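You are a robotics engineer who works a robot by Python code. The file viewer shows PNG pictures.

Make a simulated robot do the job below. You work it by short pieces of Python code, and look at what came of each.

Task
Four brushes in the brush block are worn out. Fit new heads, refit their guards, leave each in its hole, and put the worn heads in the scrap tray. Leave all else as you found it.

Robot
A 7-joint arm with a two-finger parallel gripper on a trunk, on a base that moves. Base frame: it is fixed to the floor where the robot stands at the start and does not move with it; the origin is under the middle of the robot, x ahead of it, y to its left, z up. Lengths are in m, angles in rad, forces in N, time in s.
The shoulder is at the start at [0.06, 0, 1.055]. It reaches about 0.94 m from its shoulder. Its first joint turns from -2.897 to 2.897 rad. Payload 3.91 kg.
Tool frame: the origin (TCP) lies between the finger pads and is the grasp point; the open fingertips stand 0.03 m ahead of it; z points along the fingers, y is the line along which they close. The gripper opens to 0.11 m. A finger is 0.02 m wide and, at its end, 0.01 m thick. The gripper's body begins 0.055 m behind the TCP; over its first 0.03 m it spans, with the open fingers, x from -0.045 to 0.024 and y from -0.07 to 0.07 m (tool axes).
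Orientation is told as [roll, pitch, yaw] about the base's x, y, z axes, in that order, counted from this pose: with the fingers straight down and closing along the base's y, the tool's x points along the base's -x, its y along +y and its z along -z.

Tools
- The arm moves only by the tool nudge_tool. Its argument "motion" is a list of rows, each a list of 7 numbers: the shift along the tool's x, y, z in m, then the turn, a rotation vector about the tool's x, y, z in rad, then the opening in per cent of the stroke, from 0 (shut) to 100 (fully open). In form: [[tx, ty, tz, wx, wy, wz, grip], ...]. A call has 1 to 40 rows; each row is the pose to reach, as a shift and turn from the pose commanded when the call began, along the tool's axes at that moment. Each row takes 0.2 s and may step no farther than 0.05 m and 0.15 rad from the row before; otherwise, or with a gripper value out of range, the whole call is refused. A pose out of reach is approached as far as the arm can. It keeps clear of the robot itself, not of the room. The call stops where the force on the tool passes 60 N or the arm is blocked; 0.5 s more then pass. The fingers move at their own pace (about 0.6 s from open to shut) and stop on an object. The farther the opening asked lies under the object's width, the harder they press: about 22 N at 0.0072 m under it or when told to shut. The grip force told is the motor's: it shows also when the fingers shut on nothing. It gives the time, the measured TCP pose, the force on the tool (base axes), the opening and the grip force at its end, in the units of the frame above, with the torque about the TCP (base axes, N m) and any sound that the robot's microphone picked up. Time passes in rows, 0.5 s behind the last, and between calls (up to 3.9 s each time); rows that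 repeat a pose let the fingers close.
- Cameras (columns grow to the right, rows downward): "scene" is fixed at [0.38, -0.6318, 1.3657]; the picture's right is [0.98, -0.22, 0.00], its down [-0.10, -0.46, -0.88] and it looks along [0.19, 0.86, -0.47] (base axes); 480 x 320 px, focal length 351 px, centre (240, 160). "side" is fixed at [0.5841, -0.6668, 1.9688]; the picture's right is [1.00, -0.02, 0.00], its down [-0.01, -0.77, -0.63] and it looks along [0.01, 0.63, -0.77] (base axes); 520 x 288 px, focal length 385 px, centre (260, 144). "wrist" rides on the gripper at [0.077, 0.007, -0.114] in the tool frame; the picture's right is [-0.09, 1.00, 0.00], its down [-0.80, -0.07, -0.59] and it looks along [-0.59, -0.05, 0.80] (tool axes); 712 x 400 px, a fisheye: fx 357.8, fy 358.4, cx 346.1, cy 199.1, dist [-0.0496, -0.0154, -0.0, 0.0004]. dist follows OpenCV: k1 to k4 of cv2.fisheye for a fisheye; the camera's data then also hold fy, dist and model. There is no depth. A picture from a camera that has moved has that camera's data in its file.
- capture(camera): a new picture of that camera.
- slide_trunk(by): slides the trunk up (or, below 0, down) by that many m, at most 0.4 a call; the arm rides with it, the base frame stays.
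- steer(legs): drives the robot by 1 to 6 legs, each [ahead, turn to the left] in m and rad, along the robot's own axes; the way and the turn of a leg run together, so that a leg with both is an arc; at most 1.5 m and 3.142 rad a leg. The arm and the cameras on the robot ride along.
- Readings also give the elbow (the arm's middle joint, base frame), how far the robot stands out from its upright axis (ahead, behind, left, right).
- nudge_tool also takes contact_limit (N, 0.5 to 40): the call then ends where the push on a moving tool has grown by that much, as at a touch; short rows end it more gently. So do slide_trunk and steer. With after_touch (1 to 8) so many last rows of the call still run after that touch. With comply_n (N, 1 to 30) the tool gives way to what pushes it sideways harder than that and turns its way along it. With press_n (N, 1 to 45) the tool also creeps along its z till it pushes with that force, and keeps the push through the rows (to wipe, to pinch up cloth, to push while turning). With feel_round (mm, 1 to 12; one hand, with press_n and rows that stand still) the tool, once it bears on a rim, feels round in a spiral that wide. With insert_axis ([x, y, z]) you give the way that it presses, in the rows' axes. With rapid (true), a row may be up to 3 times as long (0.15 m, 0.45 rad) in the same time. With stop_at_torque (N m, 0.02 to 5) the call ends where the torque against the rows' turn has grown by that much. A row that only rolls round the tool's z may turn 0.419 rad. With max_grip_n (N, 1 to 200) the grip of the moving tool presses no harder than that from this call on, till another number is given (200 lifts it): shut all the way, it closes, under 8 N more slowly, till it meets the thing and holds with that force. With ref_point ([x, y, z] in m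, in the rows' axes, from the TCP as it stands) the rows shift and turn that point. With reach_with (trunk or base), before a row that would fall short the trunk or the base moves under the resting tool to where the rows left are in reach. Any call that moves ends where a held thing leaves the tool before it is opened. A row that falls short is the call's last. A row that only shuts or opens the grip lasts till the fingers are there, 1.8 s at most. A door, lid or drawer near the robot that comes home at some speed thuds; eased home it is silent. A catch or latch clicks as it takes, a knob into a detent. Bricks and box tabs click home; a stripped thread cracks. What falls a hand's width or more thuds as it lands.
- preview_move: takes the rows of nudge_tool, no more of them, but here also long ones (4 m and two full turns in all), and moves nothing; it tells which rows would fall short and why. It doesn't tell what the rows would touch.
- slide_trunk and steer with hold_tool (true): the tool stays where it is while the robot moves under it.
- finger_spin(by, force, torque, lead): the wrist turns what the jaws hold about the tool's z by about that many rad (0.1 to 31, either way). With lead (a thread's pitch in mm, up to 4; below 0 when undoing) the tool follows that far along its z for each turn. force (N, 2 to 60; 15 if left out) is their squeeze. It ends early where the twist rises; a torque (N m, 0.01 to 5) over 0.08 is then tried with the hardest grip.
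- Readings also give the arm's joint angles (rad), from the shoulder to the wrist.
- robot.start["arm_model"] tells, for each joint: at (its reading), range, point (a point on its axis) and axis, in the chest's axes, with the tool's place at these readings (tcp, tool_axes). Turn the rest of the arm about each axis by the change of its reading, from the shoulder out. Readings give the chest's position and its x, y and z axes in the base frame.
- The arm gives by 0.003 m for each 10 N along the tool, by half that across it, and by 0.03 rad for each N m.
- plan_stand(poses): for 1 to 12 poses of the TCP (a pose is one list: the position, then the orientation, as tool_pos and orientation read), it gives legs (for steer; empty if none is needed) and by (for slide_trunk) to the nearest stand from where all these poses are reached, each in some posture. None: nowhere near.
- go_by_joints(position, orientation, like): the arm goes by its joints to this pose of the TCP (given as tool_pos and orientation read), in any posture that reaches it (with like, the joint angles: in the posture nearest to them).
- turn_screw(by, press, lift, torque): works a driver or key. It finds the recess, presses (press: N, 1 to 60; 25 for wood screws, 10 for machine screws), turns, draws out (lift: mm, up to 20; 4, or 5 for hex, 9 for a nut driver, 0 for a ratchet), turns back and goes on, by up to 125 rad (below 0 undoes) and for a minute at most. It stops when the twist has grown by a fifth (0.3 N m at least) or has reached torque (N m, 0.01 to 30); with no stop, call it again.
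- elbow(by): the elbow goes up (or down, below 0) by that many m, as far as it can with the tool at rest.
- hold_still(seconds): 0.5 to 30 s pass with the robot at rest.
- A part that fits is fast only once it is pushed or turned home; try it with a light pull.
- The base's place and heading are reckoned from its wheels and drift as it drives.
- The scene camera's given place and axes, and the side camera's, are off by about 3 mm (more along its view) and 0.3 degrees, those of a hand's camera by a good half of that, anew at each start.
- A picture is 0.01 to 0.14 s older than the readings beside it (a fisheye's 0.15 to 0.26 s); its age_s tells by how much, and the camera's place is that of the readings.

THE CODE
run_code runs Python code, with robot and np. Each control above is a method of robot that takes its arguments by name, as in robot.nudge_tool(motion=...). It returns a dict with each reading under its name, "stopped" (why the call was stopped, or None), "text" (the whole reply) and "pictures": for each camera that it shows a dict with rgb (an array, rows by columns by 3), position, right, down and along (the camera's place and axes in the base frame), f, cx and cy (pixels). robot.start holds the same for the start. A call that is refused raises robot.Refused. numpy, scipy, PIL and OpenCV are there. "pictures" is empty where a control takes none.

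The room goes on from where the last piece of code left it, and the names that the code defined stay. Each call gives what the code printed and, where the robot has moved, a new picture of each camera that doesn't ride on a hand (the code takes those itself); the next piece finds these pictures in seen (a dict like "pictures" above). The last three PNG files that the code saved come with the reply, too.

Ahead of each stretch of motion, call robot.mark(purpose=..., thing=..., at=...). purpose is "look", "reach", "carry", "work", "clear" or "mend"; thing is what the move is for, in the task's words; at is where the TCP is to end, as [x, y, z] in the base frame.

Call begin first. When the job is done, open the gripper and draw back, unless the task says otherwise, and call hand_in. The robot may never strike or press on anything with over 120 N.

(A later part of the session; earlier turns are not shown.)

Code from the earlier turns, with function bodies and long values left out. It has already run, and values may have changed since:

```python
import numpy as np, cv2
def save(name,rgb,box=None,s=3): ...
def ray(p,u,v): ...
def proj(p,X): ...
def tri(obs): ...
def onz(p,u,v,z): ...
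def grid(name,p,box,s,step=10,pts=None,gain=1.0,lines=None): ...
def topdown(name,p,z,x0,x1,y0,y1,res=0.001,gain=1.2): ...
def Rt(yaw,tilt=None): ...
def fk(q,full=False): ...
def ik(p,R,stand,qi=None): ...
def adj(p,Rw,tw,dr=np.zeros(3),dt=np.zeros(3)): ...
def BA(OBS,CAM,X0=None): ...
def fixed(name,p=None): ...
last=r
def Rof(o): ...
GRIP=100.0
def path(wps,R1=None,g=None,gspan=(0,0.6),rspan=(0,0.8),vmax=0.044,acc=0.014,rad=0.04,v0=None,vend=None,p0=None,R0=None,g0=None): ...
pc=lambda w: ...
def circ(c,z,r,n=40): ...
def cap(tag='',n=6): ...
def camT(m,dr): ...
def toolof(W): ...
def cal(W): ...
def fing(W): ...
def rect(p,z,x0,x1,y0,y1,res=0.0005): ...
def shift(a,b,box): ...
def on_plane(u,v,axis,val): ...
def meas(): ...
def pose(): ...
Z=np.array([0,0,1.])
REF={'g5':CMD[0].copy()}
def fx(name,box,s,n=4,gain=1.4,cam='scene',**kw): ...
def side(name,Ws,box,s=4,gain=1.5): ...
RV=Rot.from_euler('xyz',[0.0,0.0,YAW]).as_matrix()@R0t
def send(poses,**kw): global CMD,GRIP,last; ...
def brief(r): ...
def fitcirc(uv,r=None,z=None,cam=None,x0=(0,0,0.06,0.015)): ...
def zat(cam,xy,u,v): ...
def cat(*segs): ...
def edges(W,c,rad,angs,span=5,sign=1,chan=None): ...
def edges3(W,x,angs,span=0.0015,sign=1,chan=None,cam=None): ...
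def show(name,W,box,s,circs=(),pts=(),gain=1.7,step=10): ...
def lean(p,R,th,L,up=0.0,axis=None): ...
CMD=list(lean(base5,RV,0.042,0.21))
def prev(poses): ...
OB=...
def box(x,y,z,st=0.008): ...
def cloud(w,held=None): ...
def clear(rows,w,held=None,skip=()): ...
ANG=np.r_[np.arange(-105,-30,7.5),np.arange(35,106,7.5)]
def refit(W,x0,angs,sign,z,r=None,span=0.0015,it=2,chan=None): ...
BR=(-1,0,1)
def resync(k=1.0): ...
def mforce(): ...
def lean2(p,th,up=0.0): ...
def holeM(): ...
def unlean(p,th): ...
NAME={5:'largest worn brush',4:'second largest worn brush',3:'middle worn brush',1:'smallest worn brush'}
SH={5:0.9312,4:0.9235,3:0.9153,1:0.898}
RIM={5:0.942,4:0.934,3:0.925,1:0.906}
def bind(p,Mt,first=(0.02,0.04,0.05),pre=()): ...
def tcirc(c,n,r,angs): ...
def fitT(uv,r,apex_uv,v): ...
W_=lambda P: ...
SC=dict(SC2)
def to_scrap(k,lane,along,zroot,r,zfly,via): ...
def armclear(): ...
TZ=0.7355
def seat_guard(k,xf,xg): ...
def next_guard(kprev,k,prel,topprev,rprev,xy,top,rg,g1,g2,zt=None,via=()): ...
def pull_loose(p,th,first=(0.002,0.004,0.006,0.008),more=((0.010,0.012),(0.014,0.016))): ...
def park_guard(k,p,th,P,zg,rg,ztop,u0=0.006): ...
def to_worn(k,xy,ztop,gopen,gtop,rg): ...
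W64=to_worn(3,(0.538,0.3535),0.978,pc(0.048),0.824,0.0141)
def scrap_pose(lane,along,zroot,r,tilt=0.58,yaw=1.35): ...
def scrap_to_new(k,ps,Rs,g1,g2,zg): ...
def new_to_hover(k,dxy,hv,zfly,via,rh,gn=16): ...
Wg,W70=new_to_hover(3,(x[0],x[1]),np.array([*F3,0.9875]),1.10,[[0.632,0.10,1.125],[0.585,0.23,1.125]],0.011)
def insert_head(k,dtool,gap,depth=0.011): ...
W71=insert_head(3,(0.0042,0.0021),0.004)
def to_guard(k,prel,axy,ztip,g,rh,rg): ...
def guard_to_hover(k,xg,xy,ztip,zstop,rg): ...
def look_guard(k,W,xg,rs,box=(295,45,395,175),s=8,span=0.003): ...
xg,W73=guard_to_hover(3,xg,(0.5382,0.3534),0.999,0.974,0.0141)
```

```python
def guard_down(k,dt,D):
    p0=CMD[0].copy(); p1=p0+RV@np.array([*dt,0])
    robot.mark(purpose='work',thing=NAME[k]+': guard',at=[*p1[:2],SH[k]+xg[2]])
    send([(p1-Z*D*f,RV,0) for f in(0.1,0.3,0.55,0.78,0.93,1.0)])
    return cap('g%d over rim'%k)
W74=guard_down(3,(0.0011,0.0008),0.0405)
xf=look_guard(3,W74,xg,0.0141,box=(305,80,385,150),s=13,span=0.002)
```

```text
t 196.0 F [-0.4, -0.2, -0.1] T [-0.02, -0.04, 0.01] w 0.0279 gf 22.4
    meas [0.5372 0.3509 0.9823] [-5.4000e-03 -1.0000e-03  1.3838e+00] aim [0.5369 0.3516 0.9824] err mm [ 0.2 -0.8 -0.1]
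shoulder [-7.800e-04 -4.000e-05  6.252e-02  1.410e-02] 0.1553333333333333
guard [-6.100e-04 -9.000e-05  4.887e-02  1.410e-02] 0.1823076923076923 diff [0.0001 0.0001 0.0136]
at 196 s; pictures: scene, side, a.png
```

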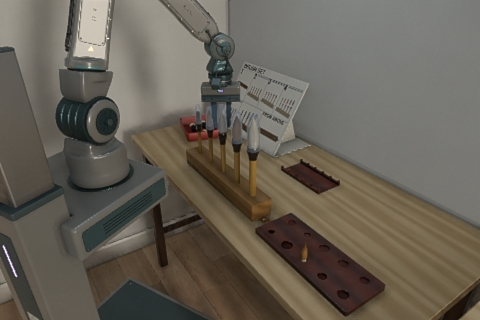

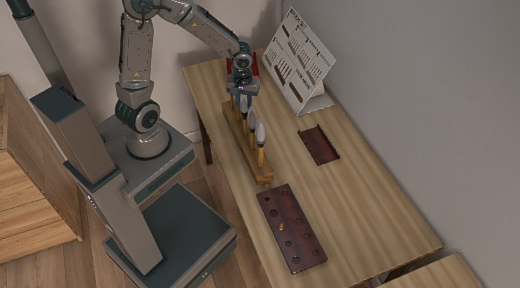

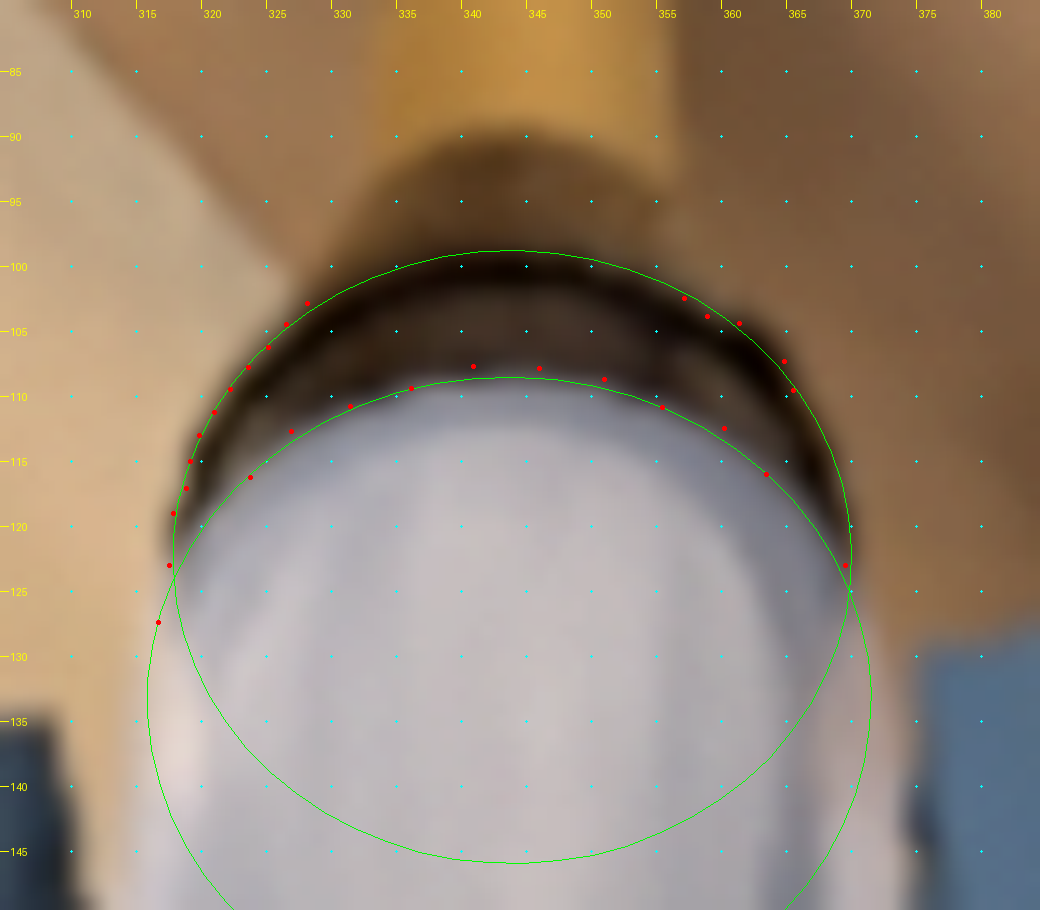

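```python
import inspect
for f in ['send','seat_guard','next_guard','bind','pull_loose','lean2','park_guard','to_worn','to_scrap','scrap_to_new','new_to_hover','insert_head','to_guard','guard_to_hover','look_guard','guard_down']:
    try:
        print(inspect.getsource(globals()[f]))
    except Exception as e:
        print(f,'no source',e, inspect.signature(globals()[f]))
print(CMD, xf, xg)
```

```text
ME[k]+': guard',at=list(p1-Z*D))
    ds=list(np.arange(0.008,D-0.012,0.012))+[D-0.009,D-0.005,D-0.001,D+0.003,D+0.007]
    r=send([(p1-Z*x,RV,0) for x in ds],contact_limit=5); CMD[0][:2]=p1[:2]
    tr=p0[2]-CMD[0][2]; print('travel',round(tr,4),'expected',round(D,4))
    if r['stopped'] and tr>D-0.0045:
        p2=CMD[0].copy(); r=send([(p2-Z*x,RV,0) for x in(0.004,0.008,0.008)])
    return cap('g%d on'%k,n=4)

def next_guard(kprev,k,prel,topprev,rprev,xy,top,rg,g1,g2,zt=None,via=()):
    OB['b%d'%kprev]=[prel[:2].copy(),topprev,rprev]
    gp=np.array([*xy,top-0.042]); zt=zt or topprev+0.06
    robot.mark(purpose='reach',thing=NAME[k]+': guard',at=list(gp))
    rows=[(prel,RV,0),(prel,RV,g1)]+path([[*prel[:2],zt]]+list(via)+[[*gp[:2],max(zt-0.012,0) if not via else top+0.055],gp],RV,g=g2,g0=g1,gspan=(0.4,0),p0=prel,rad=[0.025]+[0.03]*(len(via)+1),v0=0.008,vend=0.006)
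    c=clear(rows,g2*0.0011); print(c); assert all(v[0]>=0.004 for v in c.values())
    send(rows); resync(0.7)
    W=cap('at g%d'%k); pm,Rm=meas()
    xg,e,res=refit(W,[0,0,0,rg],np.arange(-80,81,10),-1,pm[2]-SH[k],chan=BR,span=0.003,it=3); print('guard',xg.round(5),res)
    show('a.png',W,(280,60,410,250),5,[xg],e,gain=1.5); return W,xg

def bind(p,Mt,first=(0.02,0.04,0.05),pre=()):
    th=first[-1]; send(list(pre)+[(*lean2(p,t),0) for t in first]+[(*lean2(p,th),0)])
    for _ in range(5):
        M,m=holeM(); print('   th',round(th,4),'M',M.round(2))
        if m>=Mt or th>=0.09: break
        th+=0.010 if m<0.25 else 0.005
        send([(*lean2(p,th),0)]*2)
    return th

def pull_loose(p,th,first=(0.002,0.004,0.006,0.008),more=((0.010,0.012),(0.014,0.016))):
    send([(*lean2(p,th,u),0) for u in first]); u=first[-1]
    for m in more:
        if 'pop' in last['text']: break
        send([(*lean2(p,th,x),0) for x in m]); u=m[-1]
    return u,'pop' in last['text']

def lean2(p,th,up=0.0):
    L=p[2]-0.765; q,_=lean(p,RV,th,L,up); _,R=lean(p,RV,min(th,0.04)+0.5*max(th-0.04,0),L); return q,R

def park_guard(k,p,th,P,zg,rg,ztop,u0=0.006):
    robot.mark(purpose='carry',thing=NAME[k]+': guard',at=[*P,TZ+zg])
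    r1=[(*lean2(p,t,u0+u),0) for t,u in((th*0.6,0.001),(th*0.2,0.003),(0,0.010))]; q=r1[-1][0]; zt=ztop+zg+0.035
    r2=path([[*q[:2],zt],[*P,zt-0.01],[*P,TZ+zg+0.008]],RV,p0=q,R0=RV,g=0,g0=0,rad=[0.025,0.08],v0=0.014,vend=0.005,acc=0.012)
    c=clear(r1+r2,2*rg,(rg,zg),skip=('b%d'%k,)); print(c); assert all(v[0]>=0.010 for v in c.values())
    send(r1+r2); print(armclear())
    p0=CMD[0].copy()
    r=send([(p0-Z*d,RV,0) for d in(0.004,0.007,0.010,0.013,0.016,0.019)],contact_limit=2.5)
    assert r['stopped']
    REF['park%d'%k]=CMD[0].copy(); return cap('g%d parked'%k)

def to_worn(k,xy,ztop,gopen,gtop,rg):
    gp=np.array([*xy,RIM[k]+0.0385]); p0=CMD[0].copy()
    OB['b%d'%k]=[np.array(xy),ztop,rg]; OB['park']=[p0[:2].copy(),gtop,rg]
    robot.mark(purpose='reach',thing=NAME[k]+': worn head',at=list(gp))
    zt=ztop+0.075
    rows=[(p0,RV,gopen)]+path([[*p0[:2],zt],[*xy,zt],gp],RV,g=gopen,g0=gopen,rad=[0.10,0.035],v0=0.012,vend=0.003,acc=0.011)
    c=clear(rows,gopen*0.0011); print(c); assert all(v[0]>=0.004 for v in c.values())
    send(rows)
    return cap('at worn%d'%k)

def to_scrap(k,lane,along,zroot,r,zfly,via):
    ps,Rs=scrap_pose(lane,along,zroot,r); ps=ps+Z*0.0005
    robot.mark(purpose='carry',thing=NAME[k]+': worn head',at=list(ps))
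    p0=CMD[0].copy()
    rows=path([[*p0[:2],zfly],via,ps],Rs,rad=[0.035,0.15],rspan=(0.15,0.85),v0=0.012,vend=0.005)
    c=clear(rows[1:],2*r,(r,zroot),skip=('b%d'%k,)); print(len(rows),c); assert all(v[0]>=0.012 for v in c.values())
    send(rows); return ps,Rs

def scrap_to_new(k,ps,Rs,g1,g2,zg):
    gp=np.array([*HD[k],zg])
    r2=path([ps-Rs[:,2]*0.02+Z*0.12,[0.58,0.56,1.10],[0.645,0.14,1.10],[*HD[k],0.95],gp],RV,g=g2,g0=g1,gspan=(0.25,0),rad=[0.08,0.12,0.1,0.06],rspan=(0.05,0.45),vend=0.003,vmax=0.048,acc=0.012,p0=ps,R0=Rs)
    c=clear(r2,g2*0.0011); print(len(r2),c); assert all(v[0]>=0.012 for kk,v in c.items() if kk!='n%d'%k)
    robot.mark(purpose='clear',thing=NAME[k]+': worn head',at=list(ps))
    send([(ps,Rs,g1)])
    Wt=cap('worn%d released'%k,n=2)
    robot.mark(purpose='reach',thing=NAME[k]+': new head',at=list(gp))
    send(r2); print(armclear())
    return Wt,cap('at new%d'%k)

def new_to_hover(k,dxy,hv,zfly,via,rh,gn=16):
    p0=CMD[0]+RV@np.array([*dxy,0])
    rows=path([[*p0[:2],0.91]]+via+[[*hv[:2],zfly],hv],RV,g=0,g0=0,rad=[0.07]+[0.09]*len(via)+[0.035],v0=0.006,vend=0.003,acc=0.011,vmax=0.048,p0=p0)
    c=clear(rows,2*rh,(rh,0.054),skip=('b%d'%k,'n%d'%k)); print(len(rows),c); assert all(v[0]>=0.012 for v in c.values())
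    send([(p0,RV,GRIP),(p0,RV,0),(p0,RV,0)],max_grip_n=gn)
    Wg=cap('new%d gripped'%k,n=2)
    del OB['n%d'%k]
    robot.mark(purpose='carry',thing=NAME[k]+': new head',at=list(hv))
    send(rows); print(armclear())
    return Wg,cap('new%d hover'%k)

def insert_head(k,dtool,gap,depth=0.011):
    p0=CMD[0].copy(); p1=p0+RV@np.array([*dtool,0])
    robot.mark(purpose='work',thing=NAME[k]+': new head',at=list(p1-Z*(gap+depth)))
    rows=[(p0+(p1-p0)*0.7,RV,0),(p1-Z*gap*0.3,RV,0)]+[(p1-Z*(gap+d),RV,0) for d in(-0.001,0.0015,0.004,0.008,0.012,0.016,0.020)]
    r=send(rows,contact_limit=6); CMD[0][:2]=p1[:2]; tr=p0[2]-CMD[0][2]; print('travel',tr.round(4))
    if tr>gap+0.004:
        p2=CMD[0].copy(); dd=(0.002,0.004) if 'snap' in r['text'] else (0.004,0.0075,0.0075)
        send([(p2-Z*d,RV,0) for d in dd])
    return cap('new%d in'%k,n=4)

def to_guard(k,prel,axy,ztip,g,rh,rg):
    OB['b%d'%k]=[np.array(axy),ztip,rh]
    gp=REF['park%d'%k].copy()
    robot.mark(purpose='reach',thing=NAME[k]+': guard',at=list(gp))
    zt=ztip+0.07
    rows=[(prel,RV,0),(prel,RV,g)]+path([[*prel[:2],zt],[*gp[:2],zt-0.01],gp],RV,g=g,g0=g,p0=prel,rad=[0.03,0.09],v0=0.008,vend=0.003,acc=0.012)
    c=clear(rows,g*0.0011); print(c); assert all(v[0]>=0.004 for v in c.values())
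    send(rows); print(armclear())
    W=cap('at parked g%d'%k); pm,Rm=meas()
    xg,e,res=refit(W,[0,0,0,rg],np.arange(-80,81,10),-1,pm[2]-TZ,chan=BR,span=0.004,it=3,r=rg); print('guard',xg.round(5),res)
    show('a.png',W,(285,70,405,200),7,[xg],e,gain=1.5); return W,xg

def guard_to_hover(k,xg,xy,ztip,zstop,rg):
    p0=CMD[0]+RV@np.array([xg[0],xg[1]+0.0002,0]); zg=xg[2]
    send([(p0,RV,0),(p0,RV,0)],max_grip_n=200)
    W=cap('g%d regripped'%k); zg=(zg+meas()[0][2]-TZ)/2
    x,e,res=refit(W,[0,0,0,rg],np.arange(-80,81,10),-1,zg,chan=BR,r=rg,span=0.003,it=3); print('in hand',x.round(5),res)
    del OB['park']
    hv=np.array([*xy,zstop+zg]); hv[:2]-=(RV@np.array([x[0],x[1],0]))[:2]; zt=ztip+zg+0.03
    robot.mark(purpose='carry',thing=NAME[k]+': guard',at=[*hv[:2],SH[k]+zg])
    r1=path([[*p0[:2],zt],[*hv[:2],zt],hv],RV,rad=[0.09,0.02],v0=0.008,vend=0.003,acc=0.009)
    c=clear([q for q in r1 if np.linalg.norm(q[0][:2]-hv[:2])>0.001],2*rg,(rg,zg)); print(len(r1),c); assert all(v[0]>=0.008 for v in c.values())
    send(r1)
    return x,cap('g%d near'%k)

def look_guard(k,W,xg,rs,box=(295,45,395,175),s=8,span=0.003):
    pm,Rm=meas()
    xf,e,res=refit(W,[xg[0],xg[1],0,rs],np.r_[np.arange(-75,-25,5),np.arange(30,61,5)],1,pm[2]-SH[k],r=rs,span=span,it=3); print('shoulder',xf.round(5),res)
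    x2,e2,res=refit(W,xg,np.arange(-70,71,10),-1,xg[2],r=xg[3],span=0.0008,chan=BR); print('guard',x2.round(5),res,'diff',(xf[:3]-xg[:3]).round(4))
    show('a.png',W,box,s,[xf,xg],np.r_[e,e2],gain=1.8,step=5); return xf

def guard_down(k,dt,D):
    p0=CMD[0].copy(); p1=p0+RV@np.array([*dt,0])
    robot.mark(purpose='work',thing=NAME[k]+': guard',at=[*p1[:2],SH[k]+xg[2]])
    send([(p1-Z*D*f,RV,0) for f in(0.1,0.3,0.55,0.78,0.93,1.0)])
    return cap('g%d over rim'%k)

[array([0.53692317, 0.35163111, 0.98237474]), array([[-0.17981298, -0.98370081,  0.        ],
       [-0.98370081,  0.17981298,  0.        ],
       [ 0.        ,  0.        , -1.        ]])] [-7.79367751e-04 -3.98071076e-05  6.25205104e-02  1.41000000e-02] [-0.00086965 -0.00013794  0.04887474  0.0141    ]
at 196 s; pictures: none, as the robot has not moved
```

```python
pm,Rm=meas(); d=Rm@(xf[:3]-xg[:3]); D=-d[2]; print(d)
p0=CMD[0].copy(); p1=p0+np.array([d[0],d[1],0])
robot.mark(purpose='work',thing=NAME[3]+': guard',at=list(p1-Z*D))
r=send([(p1-Z*x,RV,0) for x in (0.002,0.005,0.009,0.013,0.017,0.021)],contact_limit=5); CMD[0][:2]=p1[:2]
tr=p0[2]-CMD[0][2]; print('travel',round(tr,4),'expected',round(D,4), r['text'][:400])
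if r['stopped'] and tr>D-0.0045:
    p2=CMD[0].copy(); r=send([(p2-Z*x,RV,0) for x in(0.004,0.008,0.008)])
W=cap('g3 on',n=4)
show('a.png',W,(250,20,450,220),4,[],None,gain=1.5)
```

```text
[-3.78352299e-05 -7.01510832e-05 -1.36461877e-02]
t 197.8 F [-0.8, 1.0, 2.5] T [0.13, -0.01, -0.01] w 0.0279 gf 22.2
    heard: snap | stopped in row 6: the force on the tool changed by as much as was asked; the commanded pose now lies on the row's line, as far along as the tool got
    meas [0.5373 0.3508 0.9662] [-0.0084 -0.0056  1.3845] aim [0.5369 0.3516 0.9614] err mm [ 0.4 -0.7  4.8]
travel 0.0162 expected 0.0136 clock: 197.8
tool_pos: [0.5365, 0.3503, 0.9652]
orientation: [-0.007, -0.003, 1.387]
wrist_force: [-0.8, 1.0, 2.5]
ft_torque: [0.13, -0.01, -0.01]
gripper_width: 0.0279
grasp_force: 22.2
joint angles: [-0.035, 0.243, -0.602, 2.258, 0.216, 0.684, -1.244]
elbow: [0.2878, 0.3087, 1.415]
joints allow a turn about the tool's z of: [5.236, -1.92]
trunk travel left (down, up): [-0.501, 0.109]
robot x, y,
t 198.5 F [-0.4, 2.0, 23.4] T [0.13, 0.12, -0.02] w 0.0279 gf 21.8
    meas [0.5378 0.3497 0.9671] [-0.008  -0.0096  1.3839] aim [0.5369 0.3516 0.9582] err mm [ 1.  -1.9  8.9]
Traceback (most recent call last):
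  File "code103", line 9, in <module>
    show('a.png',W,(250,20,450,220),4,[],None,gain=1.5)
    ~~~~^^^^^^^^^^^^^^^^^^^^^^^^^^^^^^^^^^^^^^^^^^^^^^^
  File "code30", line 23, in show
    for u,v in pts:
               ^^^
TypeError: 'NoneType' object is not iterable
at 199 s; pictures: scene, side, a.png
```

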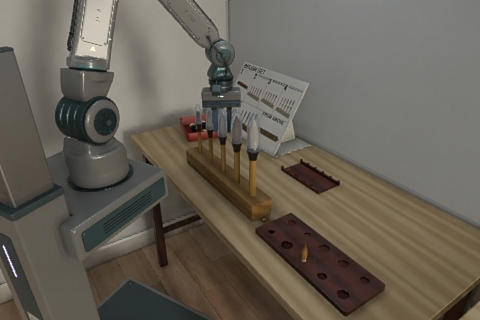

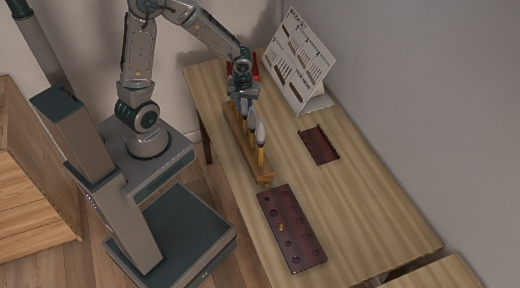

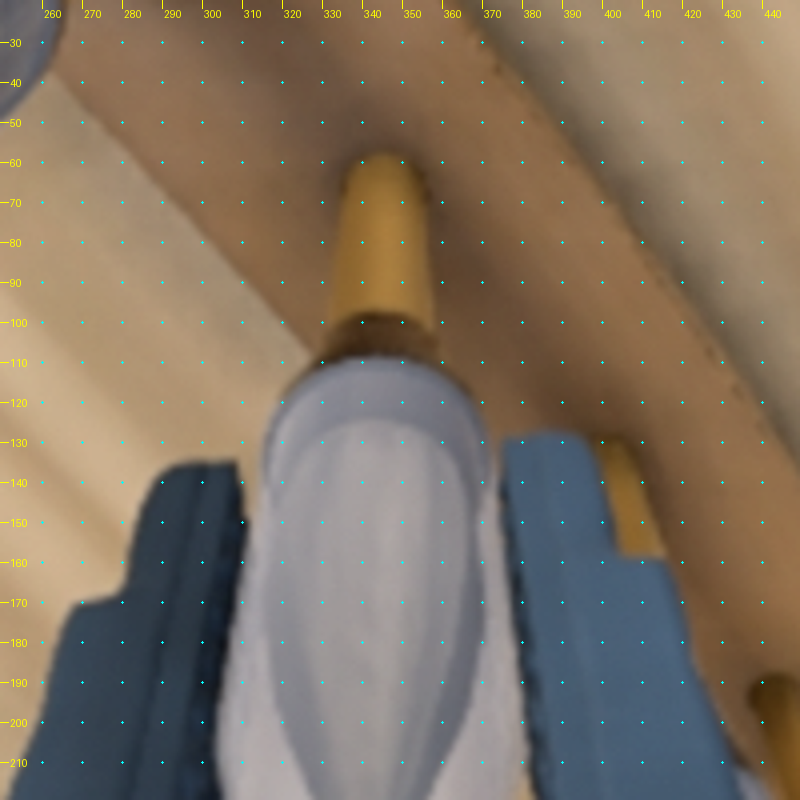

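```python
prel=CMD[0]+Z*0.0075
OB['b3']=[prel[:2].copy(),1.007,0.0141]
xy1=np.array([0.4770,0.5015]); gp=np.array([*xy1,0.944]); g=38
robot.mark(purpose='reach',thing=NAME[1]+': guard',at=list(gp))
rows=[(prel,RV,0),(prel,RV,g)]+path([[*prel[:2],1.067],[*xy1,1.055],gp],RV,g=g,g0=g,p0=prel,rad=[0.025,0.03],v0=0.008,vend=0.004,acc=0.012)
c=clear(rows,g*0.0011); print(len(rows),c); assert all(v[0]>=0.004 for v in c.values())
send(rows); print(armclear())
W=cap('at g1'); pm,Rm=meas()
xg,e,res=refit(W,[0,0,0,0.010],np.arange(-80,81,10),-1,pm[2]-SH[1],chan=BR,span=0.003,it=3); print('guard',xg.round(5),res)
show('a.png',W,(280,60,410,250),5,[xg],e,gain=1.5)
show('b.png',W,(150,0,560,400),2,[],[],gain=1.3)
```

```text
14 {'b1': (0.009, 10), 'b2': (0.029, 0), 'b3': (0.007, 0), 'b4': (0.026, 2)}
t 202.0 F [-0.1, 0.9, -0.6] T [0.0, -0.01, 0.0] w 0.0419 gf 0.1
    meas [0.4767 0.5006 0.9434] [-6.7000e-03  1.0000e-03  1.3844e+00] aim [0.477  0.5015 0.944 ] err mm [-0.3 -0.9 -0.6]
{'b1': 0.173, 'b2': 0.171, 'b3': 0.204, 'b4': 0.257, 'b5': 0.319, 'n1': 0.592}
guard [-0.00152 -0.00036  0.03997  0.01052] 0.13466666666666668
at 202 s; pictures: scene, side, a.png, b.png
```

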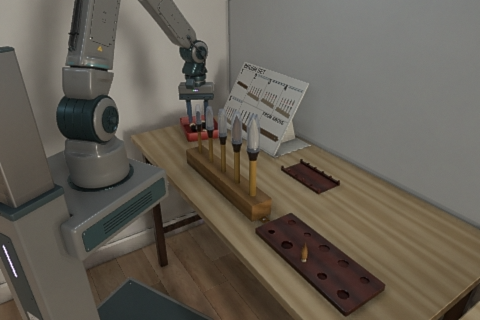

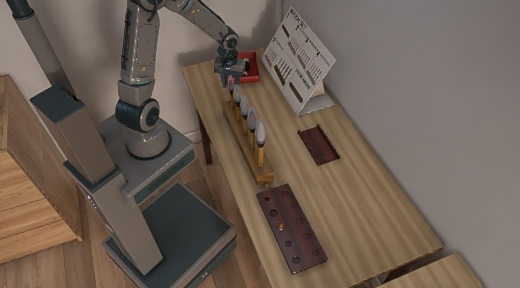

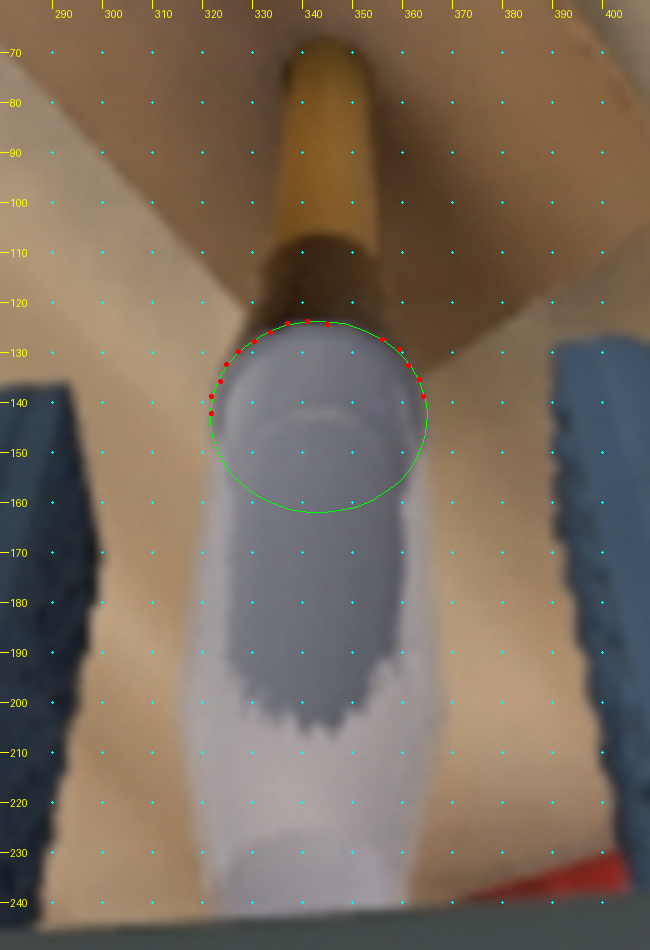

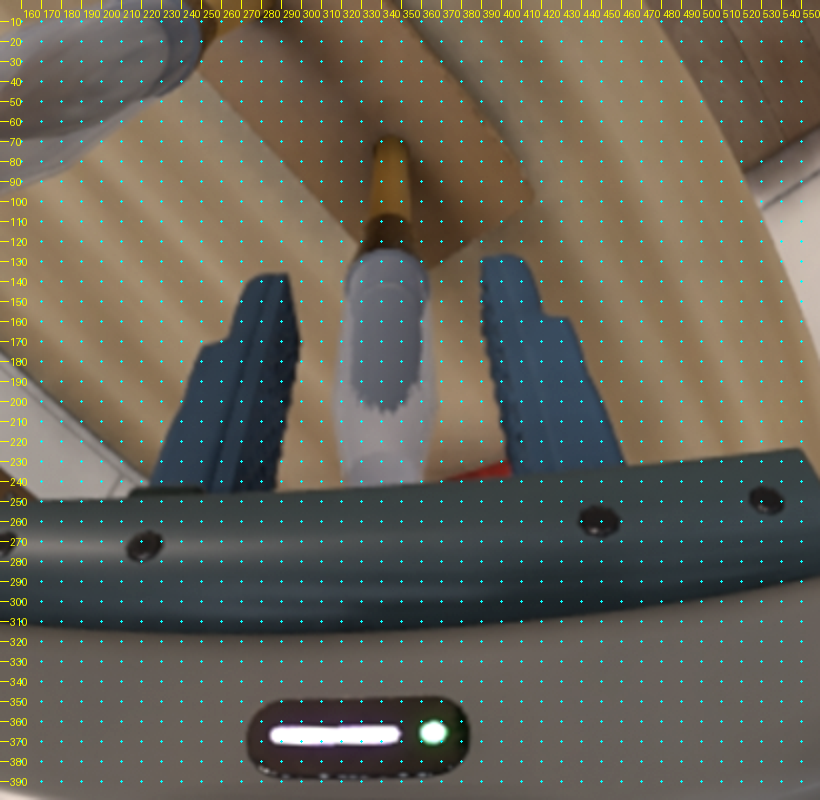

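```python
p=CMD[0]+RV@np.array([xg[0],xg[1]+0.0002,0]); REF['g1']=p.copy()
robot.mark(purpose='work',thing=NAME[1]+': guard',at=list(p+Z*0.02))
th=bind(p,0.3,first=(0.02,0.04,0.055),pre=[(p,RV,GRIP),(p,RV,0),(p,RV,0)])
print(th,last['gripper_width'])
W=cap('g1 bound',n=2); show('a.png',W,(270,40,420,250),4,[],[],gain=1.5)
```

```text
t 203.8 F [1.1, -1.3, -0.1] T [-0.01, 0.02, -0.01] w 0.0199 gf 22.1
    meas [0.4691 0.5052 0.9447] [-0.0532  0.0015  1.3839] aim [0.4678 0.5047 0.9437] err mm [1.3 0.5 1. ]
   th 0.055 M [ 0.22  0.22 -0.01]
0.055 0.0199
at 204 s; pictures: scene, side, a.png
```

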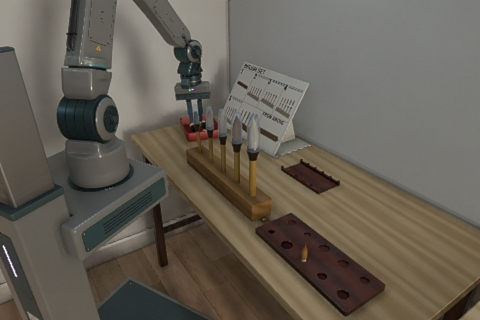

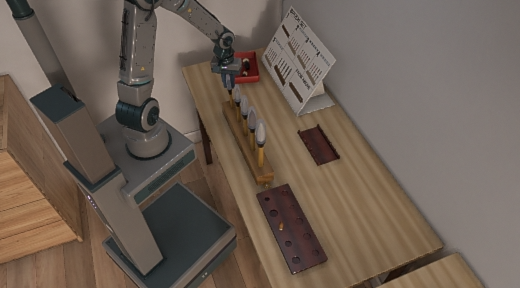

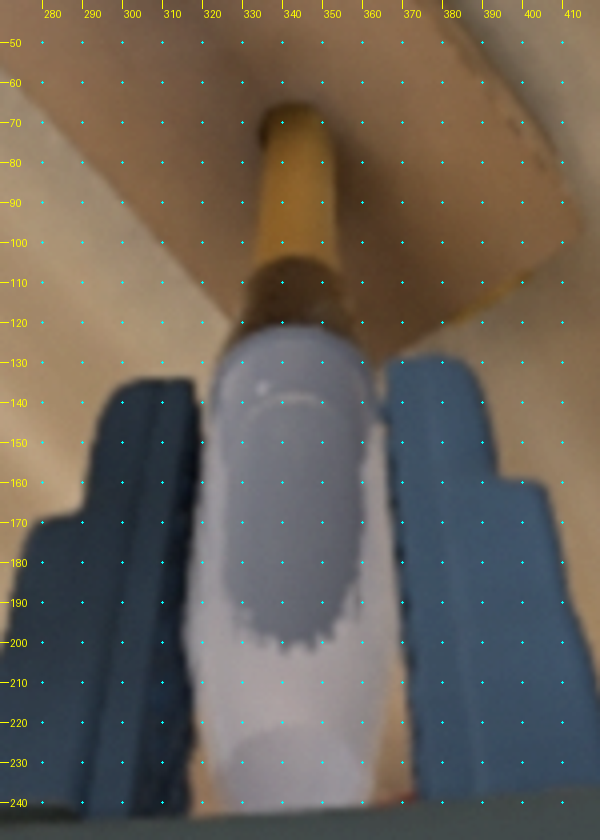

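```python
th=0.06
u,ok=pull_loose(p,th); print(u,ok,holeM())
W=cap('g1 pulled',n=2); show('a.png',W,(270,40,420,250),4,[],[],gain=1.5)
```

```text
t 204.9 F [1.3, -1.0, -0.5] T [-0.05, -0.05, -0.03] w 0.0199 gf 22.1
    heard: pop
    meas [0.4664 0.5048 0.9502] [-5.5800e-02  4.0000e-04  1.3848e+00] aim [0.4664 0.505  0.9517] err mm [ 0.  -0.2 -1.5]
0.008 True (array([ 0.1366635 ,  0.19266255, -0.03      ]), np.float64(0.23621128498472638))
at 205 s; pictures: scene, side, a.png
```

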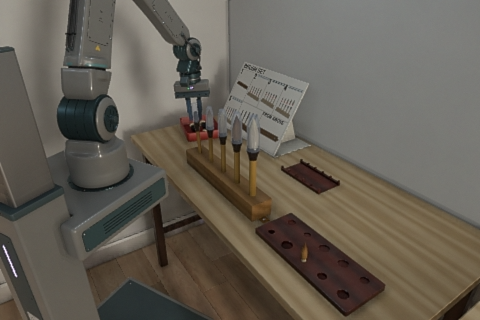

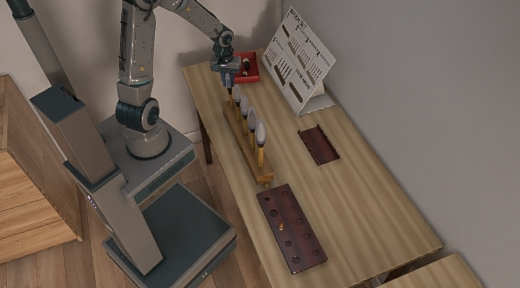

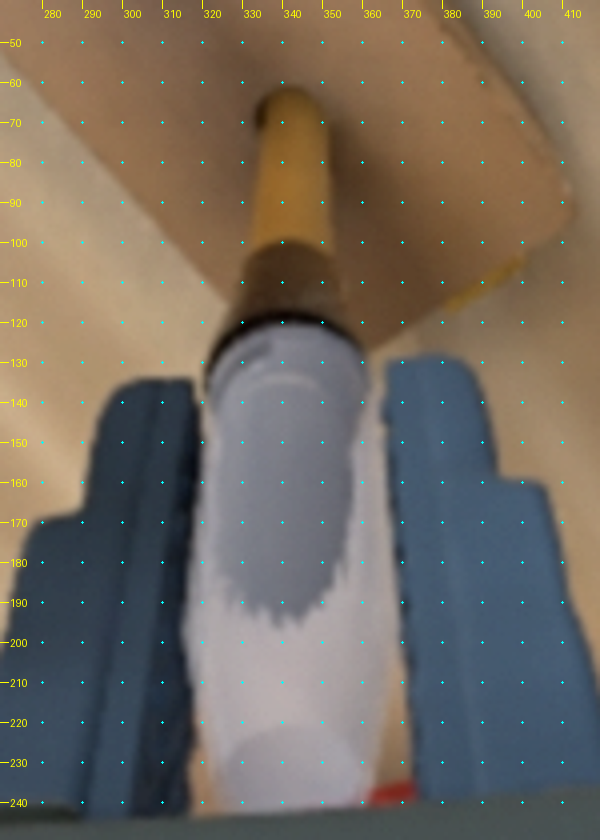

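```python
print({k:v.round(3) for k,v in REF.items() if 'park' in k})
OB['b1']=[p[:2].copy(),0.952,0.0105]
zg=0.040; rg=0.0105
for P in [(0.62,0.53),(0.61,0.52),(0.60,0.56),(0.58,0.58),(0.56,0.60),(0.54,0.62),(0.50,0.64),(0.45,0.65),(0.40,0.66)]:
    P=np.array(P)
    rr=[(np.array([*P,z]),RV,0) for z in np.arange(1.0,TZ+zg,-0.02)]+[(np.array([*P,TZ+zg]),RV,0)]
    sv=CMD; CMD=[rr[0][0],RV]
    c=clear(rr,0.04,(rg,zg)); CMD=sv
    print(P,c)
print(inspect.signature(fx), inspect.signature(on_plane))
fx('b.png',(170,30,330,130),6,n=4,gain=1.3,cam='side',step=10)
print([on_plane(seen['side'],u,v,TZ).round(3) for u,v in[(182,66),(205,118),(225,105),(240,101),(238,80),(258,80)]])
```

```text
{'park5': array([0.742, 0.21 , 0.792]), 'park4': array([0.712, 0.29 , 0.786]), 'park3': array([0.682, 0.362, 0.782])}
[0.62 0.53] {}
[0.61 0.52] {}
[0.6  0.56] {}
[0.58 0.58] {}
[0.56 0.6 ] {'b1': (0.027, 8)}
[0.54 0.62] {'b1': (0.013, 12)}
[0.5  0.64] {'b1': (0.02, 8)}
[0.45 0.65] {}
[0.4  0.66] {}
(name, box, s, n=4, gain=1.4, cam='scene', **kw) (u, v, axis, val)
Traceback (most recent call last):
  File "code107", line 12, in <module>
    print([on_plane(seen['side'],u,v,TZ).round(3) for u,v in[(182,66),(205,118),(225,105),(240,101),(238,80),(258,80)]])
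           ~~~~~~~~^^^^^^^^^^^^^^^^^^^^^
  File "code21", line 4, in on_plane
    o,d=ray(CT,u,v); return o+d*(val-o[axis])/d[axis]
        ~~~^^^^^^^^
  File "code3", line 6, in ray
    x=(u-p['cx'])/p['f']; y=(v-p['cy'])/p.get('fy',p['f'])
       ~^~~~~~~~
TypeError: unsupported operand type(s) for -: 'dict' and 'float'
at 205 s; pictures: b.png
```

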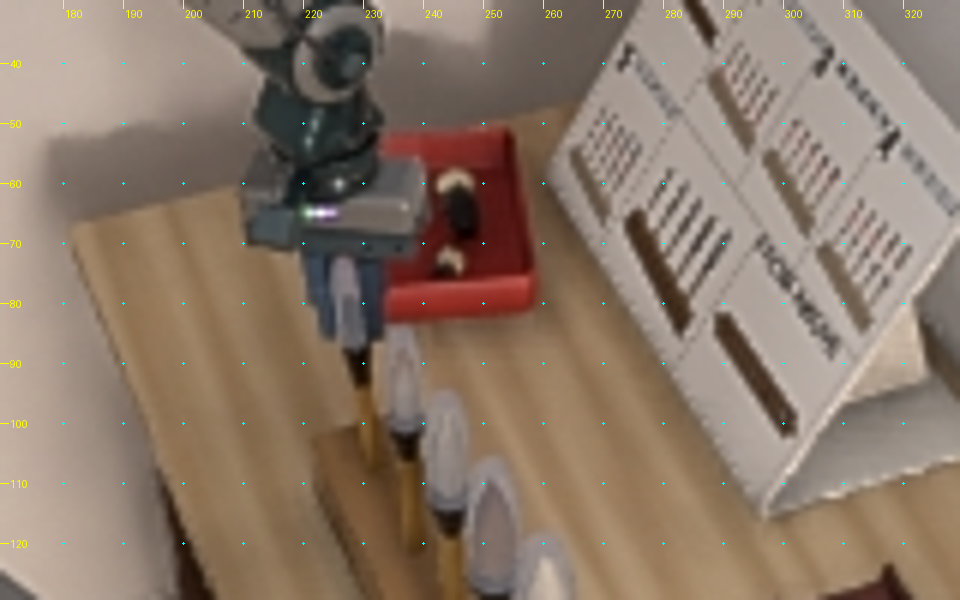

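```python
W=park_guard(1,p,th,np.array([0.615,0.515]),0.0405,0.0105,0.952,u0=0.008)
show('a.png',W,(150,0,560,300),2,[],[],gain=1.4)
fx('b.png',(175,85,275,175),8,n=4,gain=1.5,step=10)
```

```text
{'b2': (0.036, 0)}
t 208.3 F [0.5, 0.9, 0.0] T [-0.01, 0.0, -0.03] w 0.0199 gf 22.0
    meas [0.6165 0.514  0.7821] [-0.0038  0.0018  1.3845] aim [0.615 0.515 0.784] err mm [ 1.5 -1.  -1.9]
{'b1': 0.126, 'b2': 0.101, 'b3': 0.144, 'b4': 0.204, 'b5': 0.271, 'n1': 0.574}
t 209.6 F [-0.6, 0.5, -0.5] T [-0.02, 0.01, -0.04] w 0.0199 gf 22.1
    stopped in row 4: the force on the tool changed by as much as was asked; the commanded pose now lies on the row's line, as far along as the tool got
    meas [0.6158 0.514  0.7757] [-0.0035  0.0027  1.3848] aim [0.615 0.515 0.765] err mm [ 0.8 -1.  10.7]
at 210 s; pictures: scene, side, a.png, b.png
```

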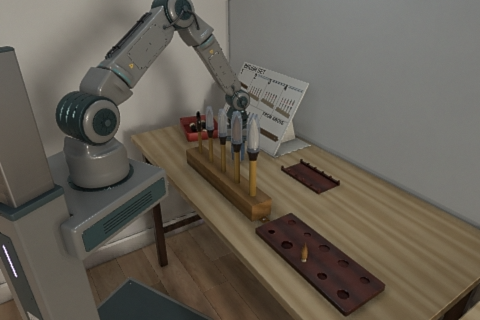

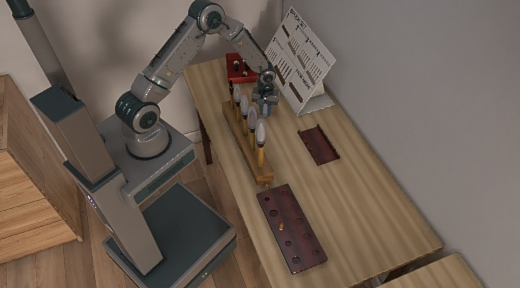

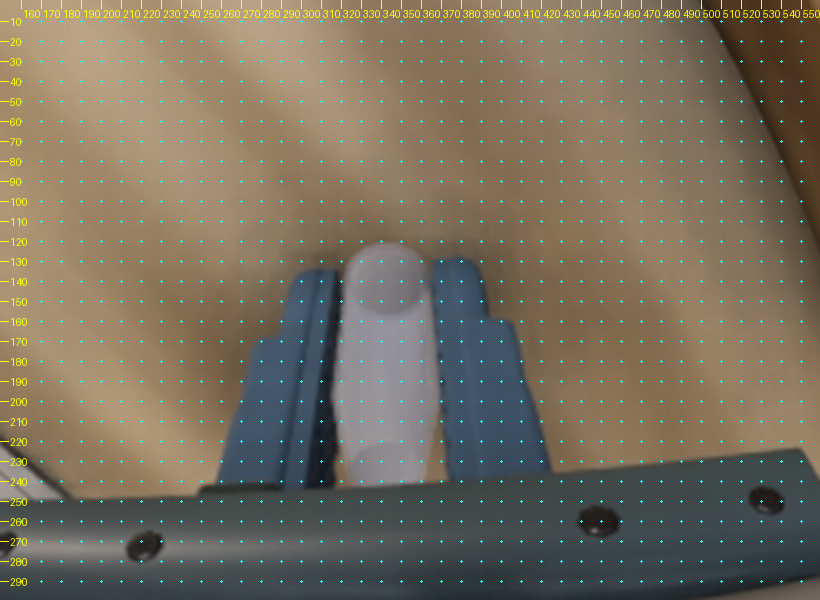

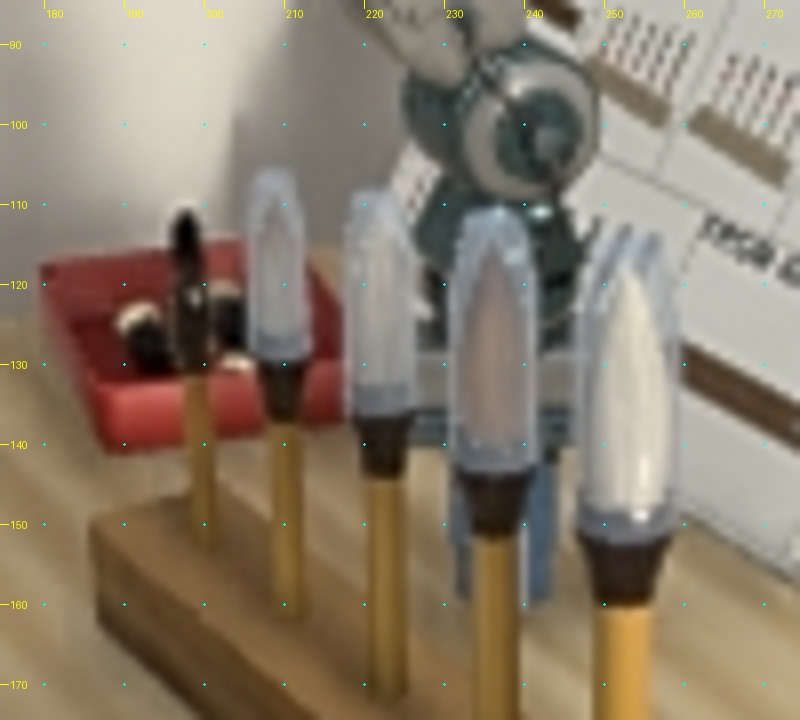

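```python
for v in (110.5,120,122,125,131): print(v, zat(SC,p[:2],197.7,v))
print('rim near edge', [ (r,(0.9434-on_plane(344,141.5,0,-0.0015+r)[2]).round(4)) for r in (0.0075,0.008,0.0085)])
print('tuft top', (0.9434-on_plane(342,205,0,-0.0015-0.003)[2]).round(4))
fx('b.png',(186,100,216,160),14,n=8,gain=2.2,step=5)
```

```text
110.5 0.9500542078309633
120 0.9157460509923581
122 0.9084044466156087
125 0.8973129527688
131 0.874840793955661
rim near edge [(0.0075, np.float64(0.9162)), (0.008, np.float64(0.9171)), (0.0085, np.float64(0.9181))]
tuft top 0.9486
at 210 s; pictures: b.png
```

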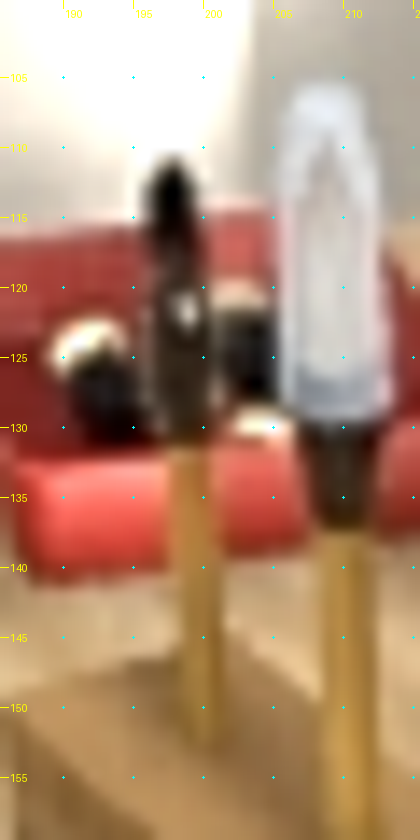

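```python
RIM[1]=0.9135; SH[1]=0.904
W=to_worn(1,p[:2],0.951,34,0.81,0.0102); pm,Rm=meas()
xs,e,res=refit(W,[0,0,0,0.0102],ANG[1:-1],1,pm[2]-SH[1],span=0.003,it=3); print(xs.round(5),res)
show('a.png',W,(295,70,395,210),8,[xs],e,gain=2.0,step=5)
```

```text
{'b1': (0.009, 14), 'b2': (0.035, 14), 'park': (0.009, 3)}
t 213.2 F [0.5, -0.2, 0.9] T [-0.01, 0.01, -0.02] w 0.0369 gf 0.0
    meas [0.4773 0.5024 0.9519] [-0.0021  0.0025  1.3844] aim [0.4774 0.503  0.952 ] err mm [-0.1 -0.5 -0.1]
[ 0.00198 -0.00069  0.04762  0.01003] 0.06647058823529413
at 213 s; pictures: scene, side, a.png
```

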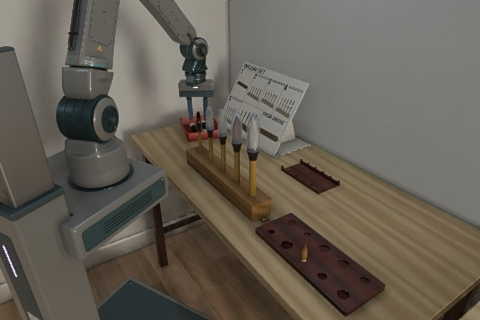

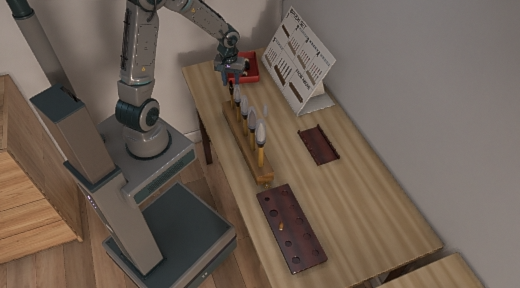

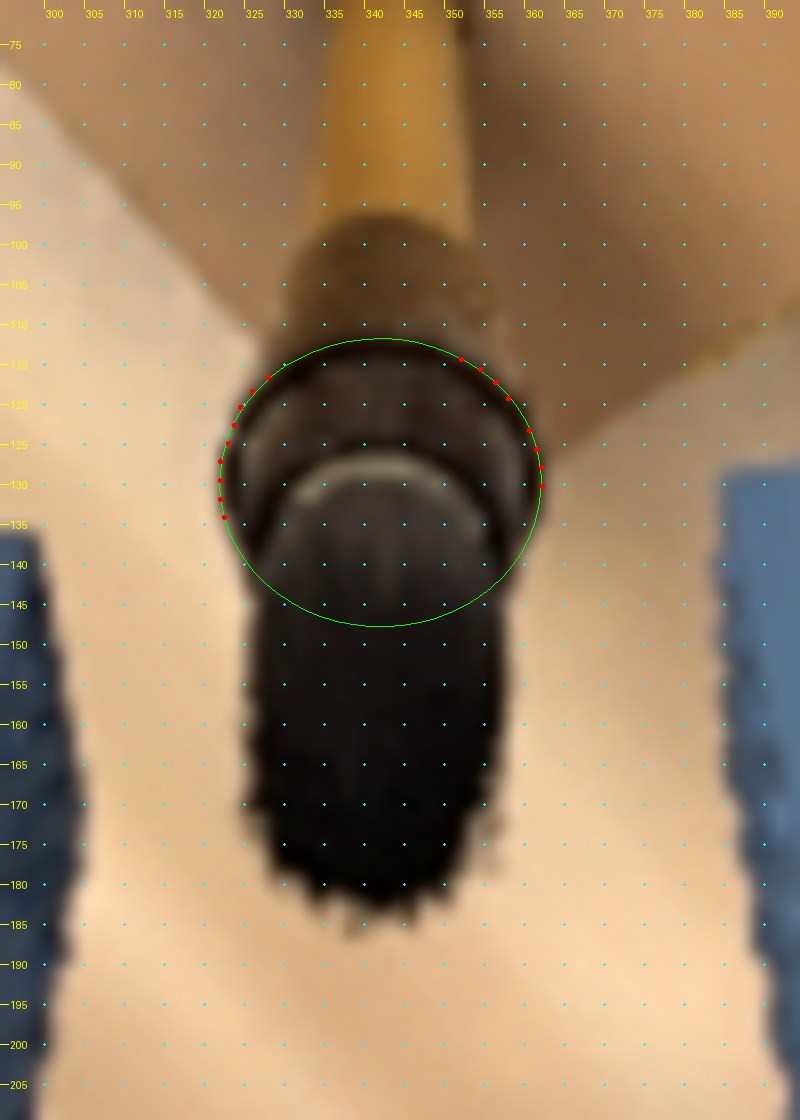

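```python
print('rim z',[(r,(pm[2]-on_plane(342,124.5,0,xs[0]+r)[2]).round(4)) for r in (0.0075,0.008,0.0085)])
p=CMD[0]+RV@np.array([xs[0],xs[1]+0.0002,0]); REF['h1']=p.copy()
robot.mark(purpose='work',thing=NAME[1]+': worn head',at=list(p+Z*0.02))
th=bind(p,0.45,first=(0.02,0.04,0.055),pre=[(p,RV,GRIP),(p,RV,0),(p,RV,0)])
print(th,last['gripper_width'])
W=cap('h1 bound',n=3); show('a.png',W,(295,60,395,210),7,[],[],gain=2.0,step=5)
```

```text
rim z [(0.0075, np.float64(0.9136)), (0.008, np.float64(0.9147)), (0.0085, np.float64(0.9158))]
t 214.8 F [1.7, -1.3, 3.6] T [-0.07, -0.04, -0.01] w 0.0128 gf 21.8
    meas [0.469  0.5033 0.9519] [-0.0522  0.0053  1.384 ] aim [0.4674 0.5028 0.9517] err mm [1.6 0.5 0.1]
   th 0.055 M [ 0.17  0.28 -0.01]
t 215.3 F [1.5, -0.8, 2.3] T [-0.1, -0.02, -0.04] w 0.0128 gf 22.0
    meas [0.4673 0.5033 0.9519] [-0.0591  0.0049  1.3827] aim [0.4665 0.5029 0.9517] err mm [0.8 0.3 0.2]
   th 0.06 M [ 0.05  0.26 -0.04]
t 215.8 F [2.4, -0.2, -0.3] T [-0.07, -0.08, 0.01] w 0.0128 gf 22.4
    meas [0.4666 0.5035 0.9525] [-0.0634  0.0049  1.3837] aim [0.4656 0.5031 0.9516] err mm [1.  0.4 0.9]
   th 0.065 M [-0.03  0.37  0.01]
t 216.3 F [4.5, 0.0, -0.5] T [-0.01, -0.16, -0.02] w 0.0128 gf 22.3
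    meas [0.4662 0.5031 0.9525] [-0.0645  0.0031  1.3826] aim [0.4647 0.5033 0.9515] err mm [ 1.5 -0.2  0.9]
   th 0.07 M [-0.01  0.68 -0.02]
0.07 0.0128
at 216 s; pictures: scene, side, a.png
```

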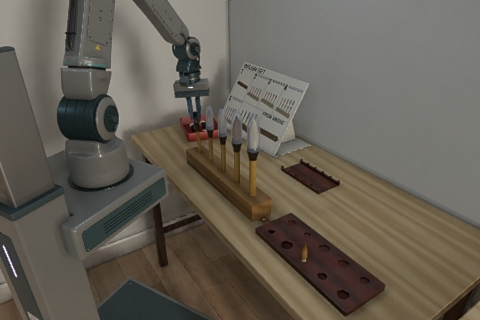

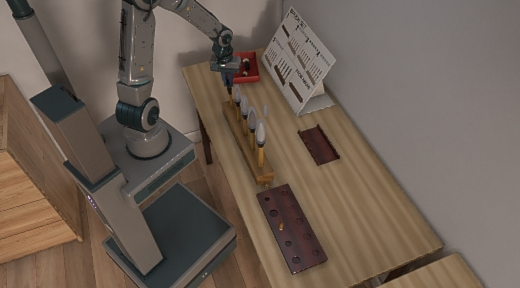

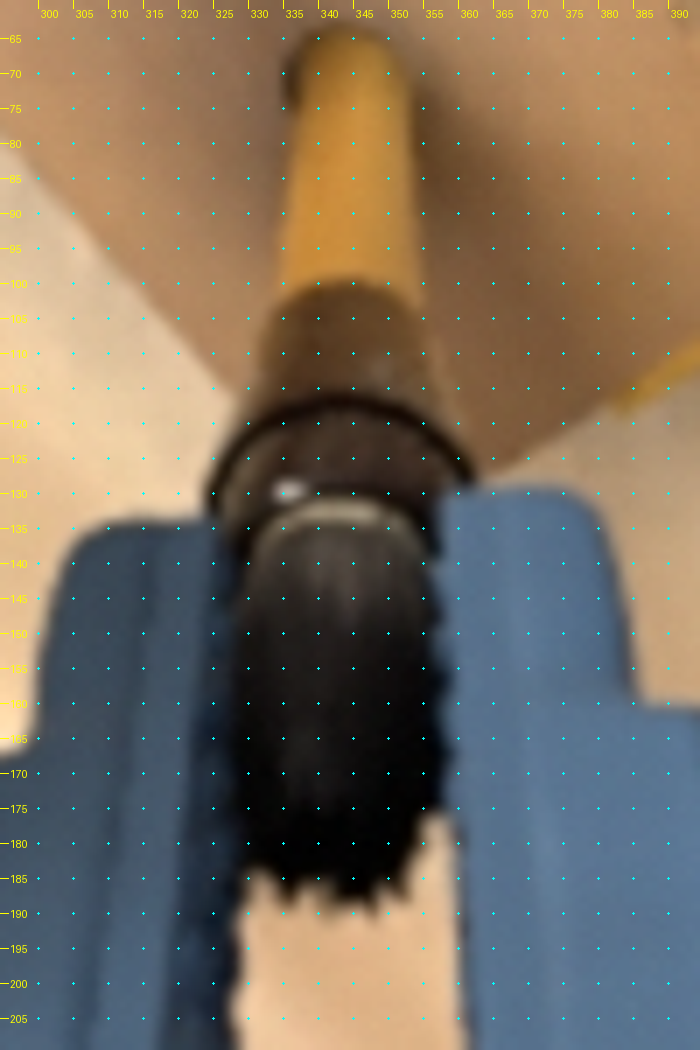

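```python
u,ok=pull_loose(p,th,first=(0.002,0.004,0.006,0.008),more=((0.010,0.012),)); print(u,ok,holeM())
W=cap('h1 pulled',n=3); show('a.png',W,(295,50,395,200),7,[],[],gain=2.0,step=5)
```

```text
t 217.4 F [4.6, -2.0, -0.9] T [-0.05, -0.15, 0.0] w 0.0128 gf 22.0
    heard: pop
    meas [0.4653 0.5047 0.9591] [-0.066   0.0055  1.3836] aim [0.4641 0.5034 0.9595] err mm [ 1.2  1.3 -0.4]
0.008 True (array([0.33904489, 0.74480325, 0.        ]), np.float64(0.8183418079154104))
at 217 s; pictures: scene, side, a.png
```

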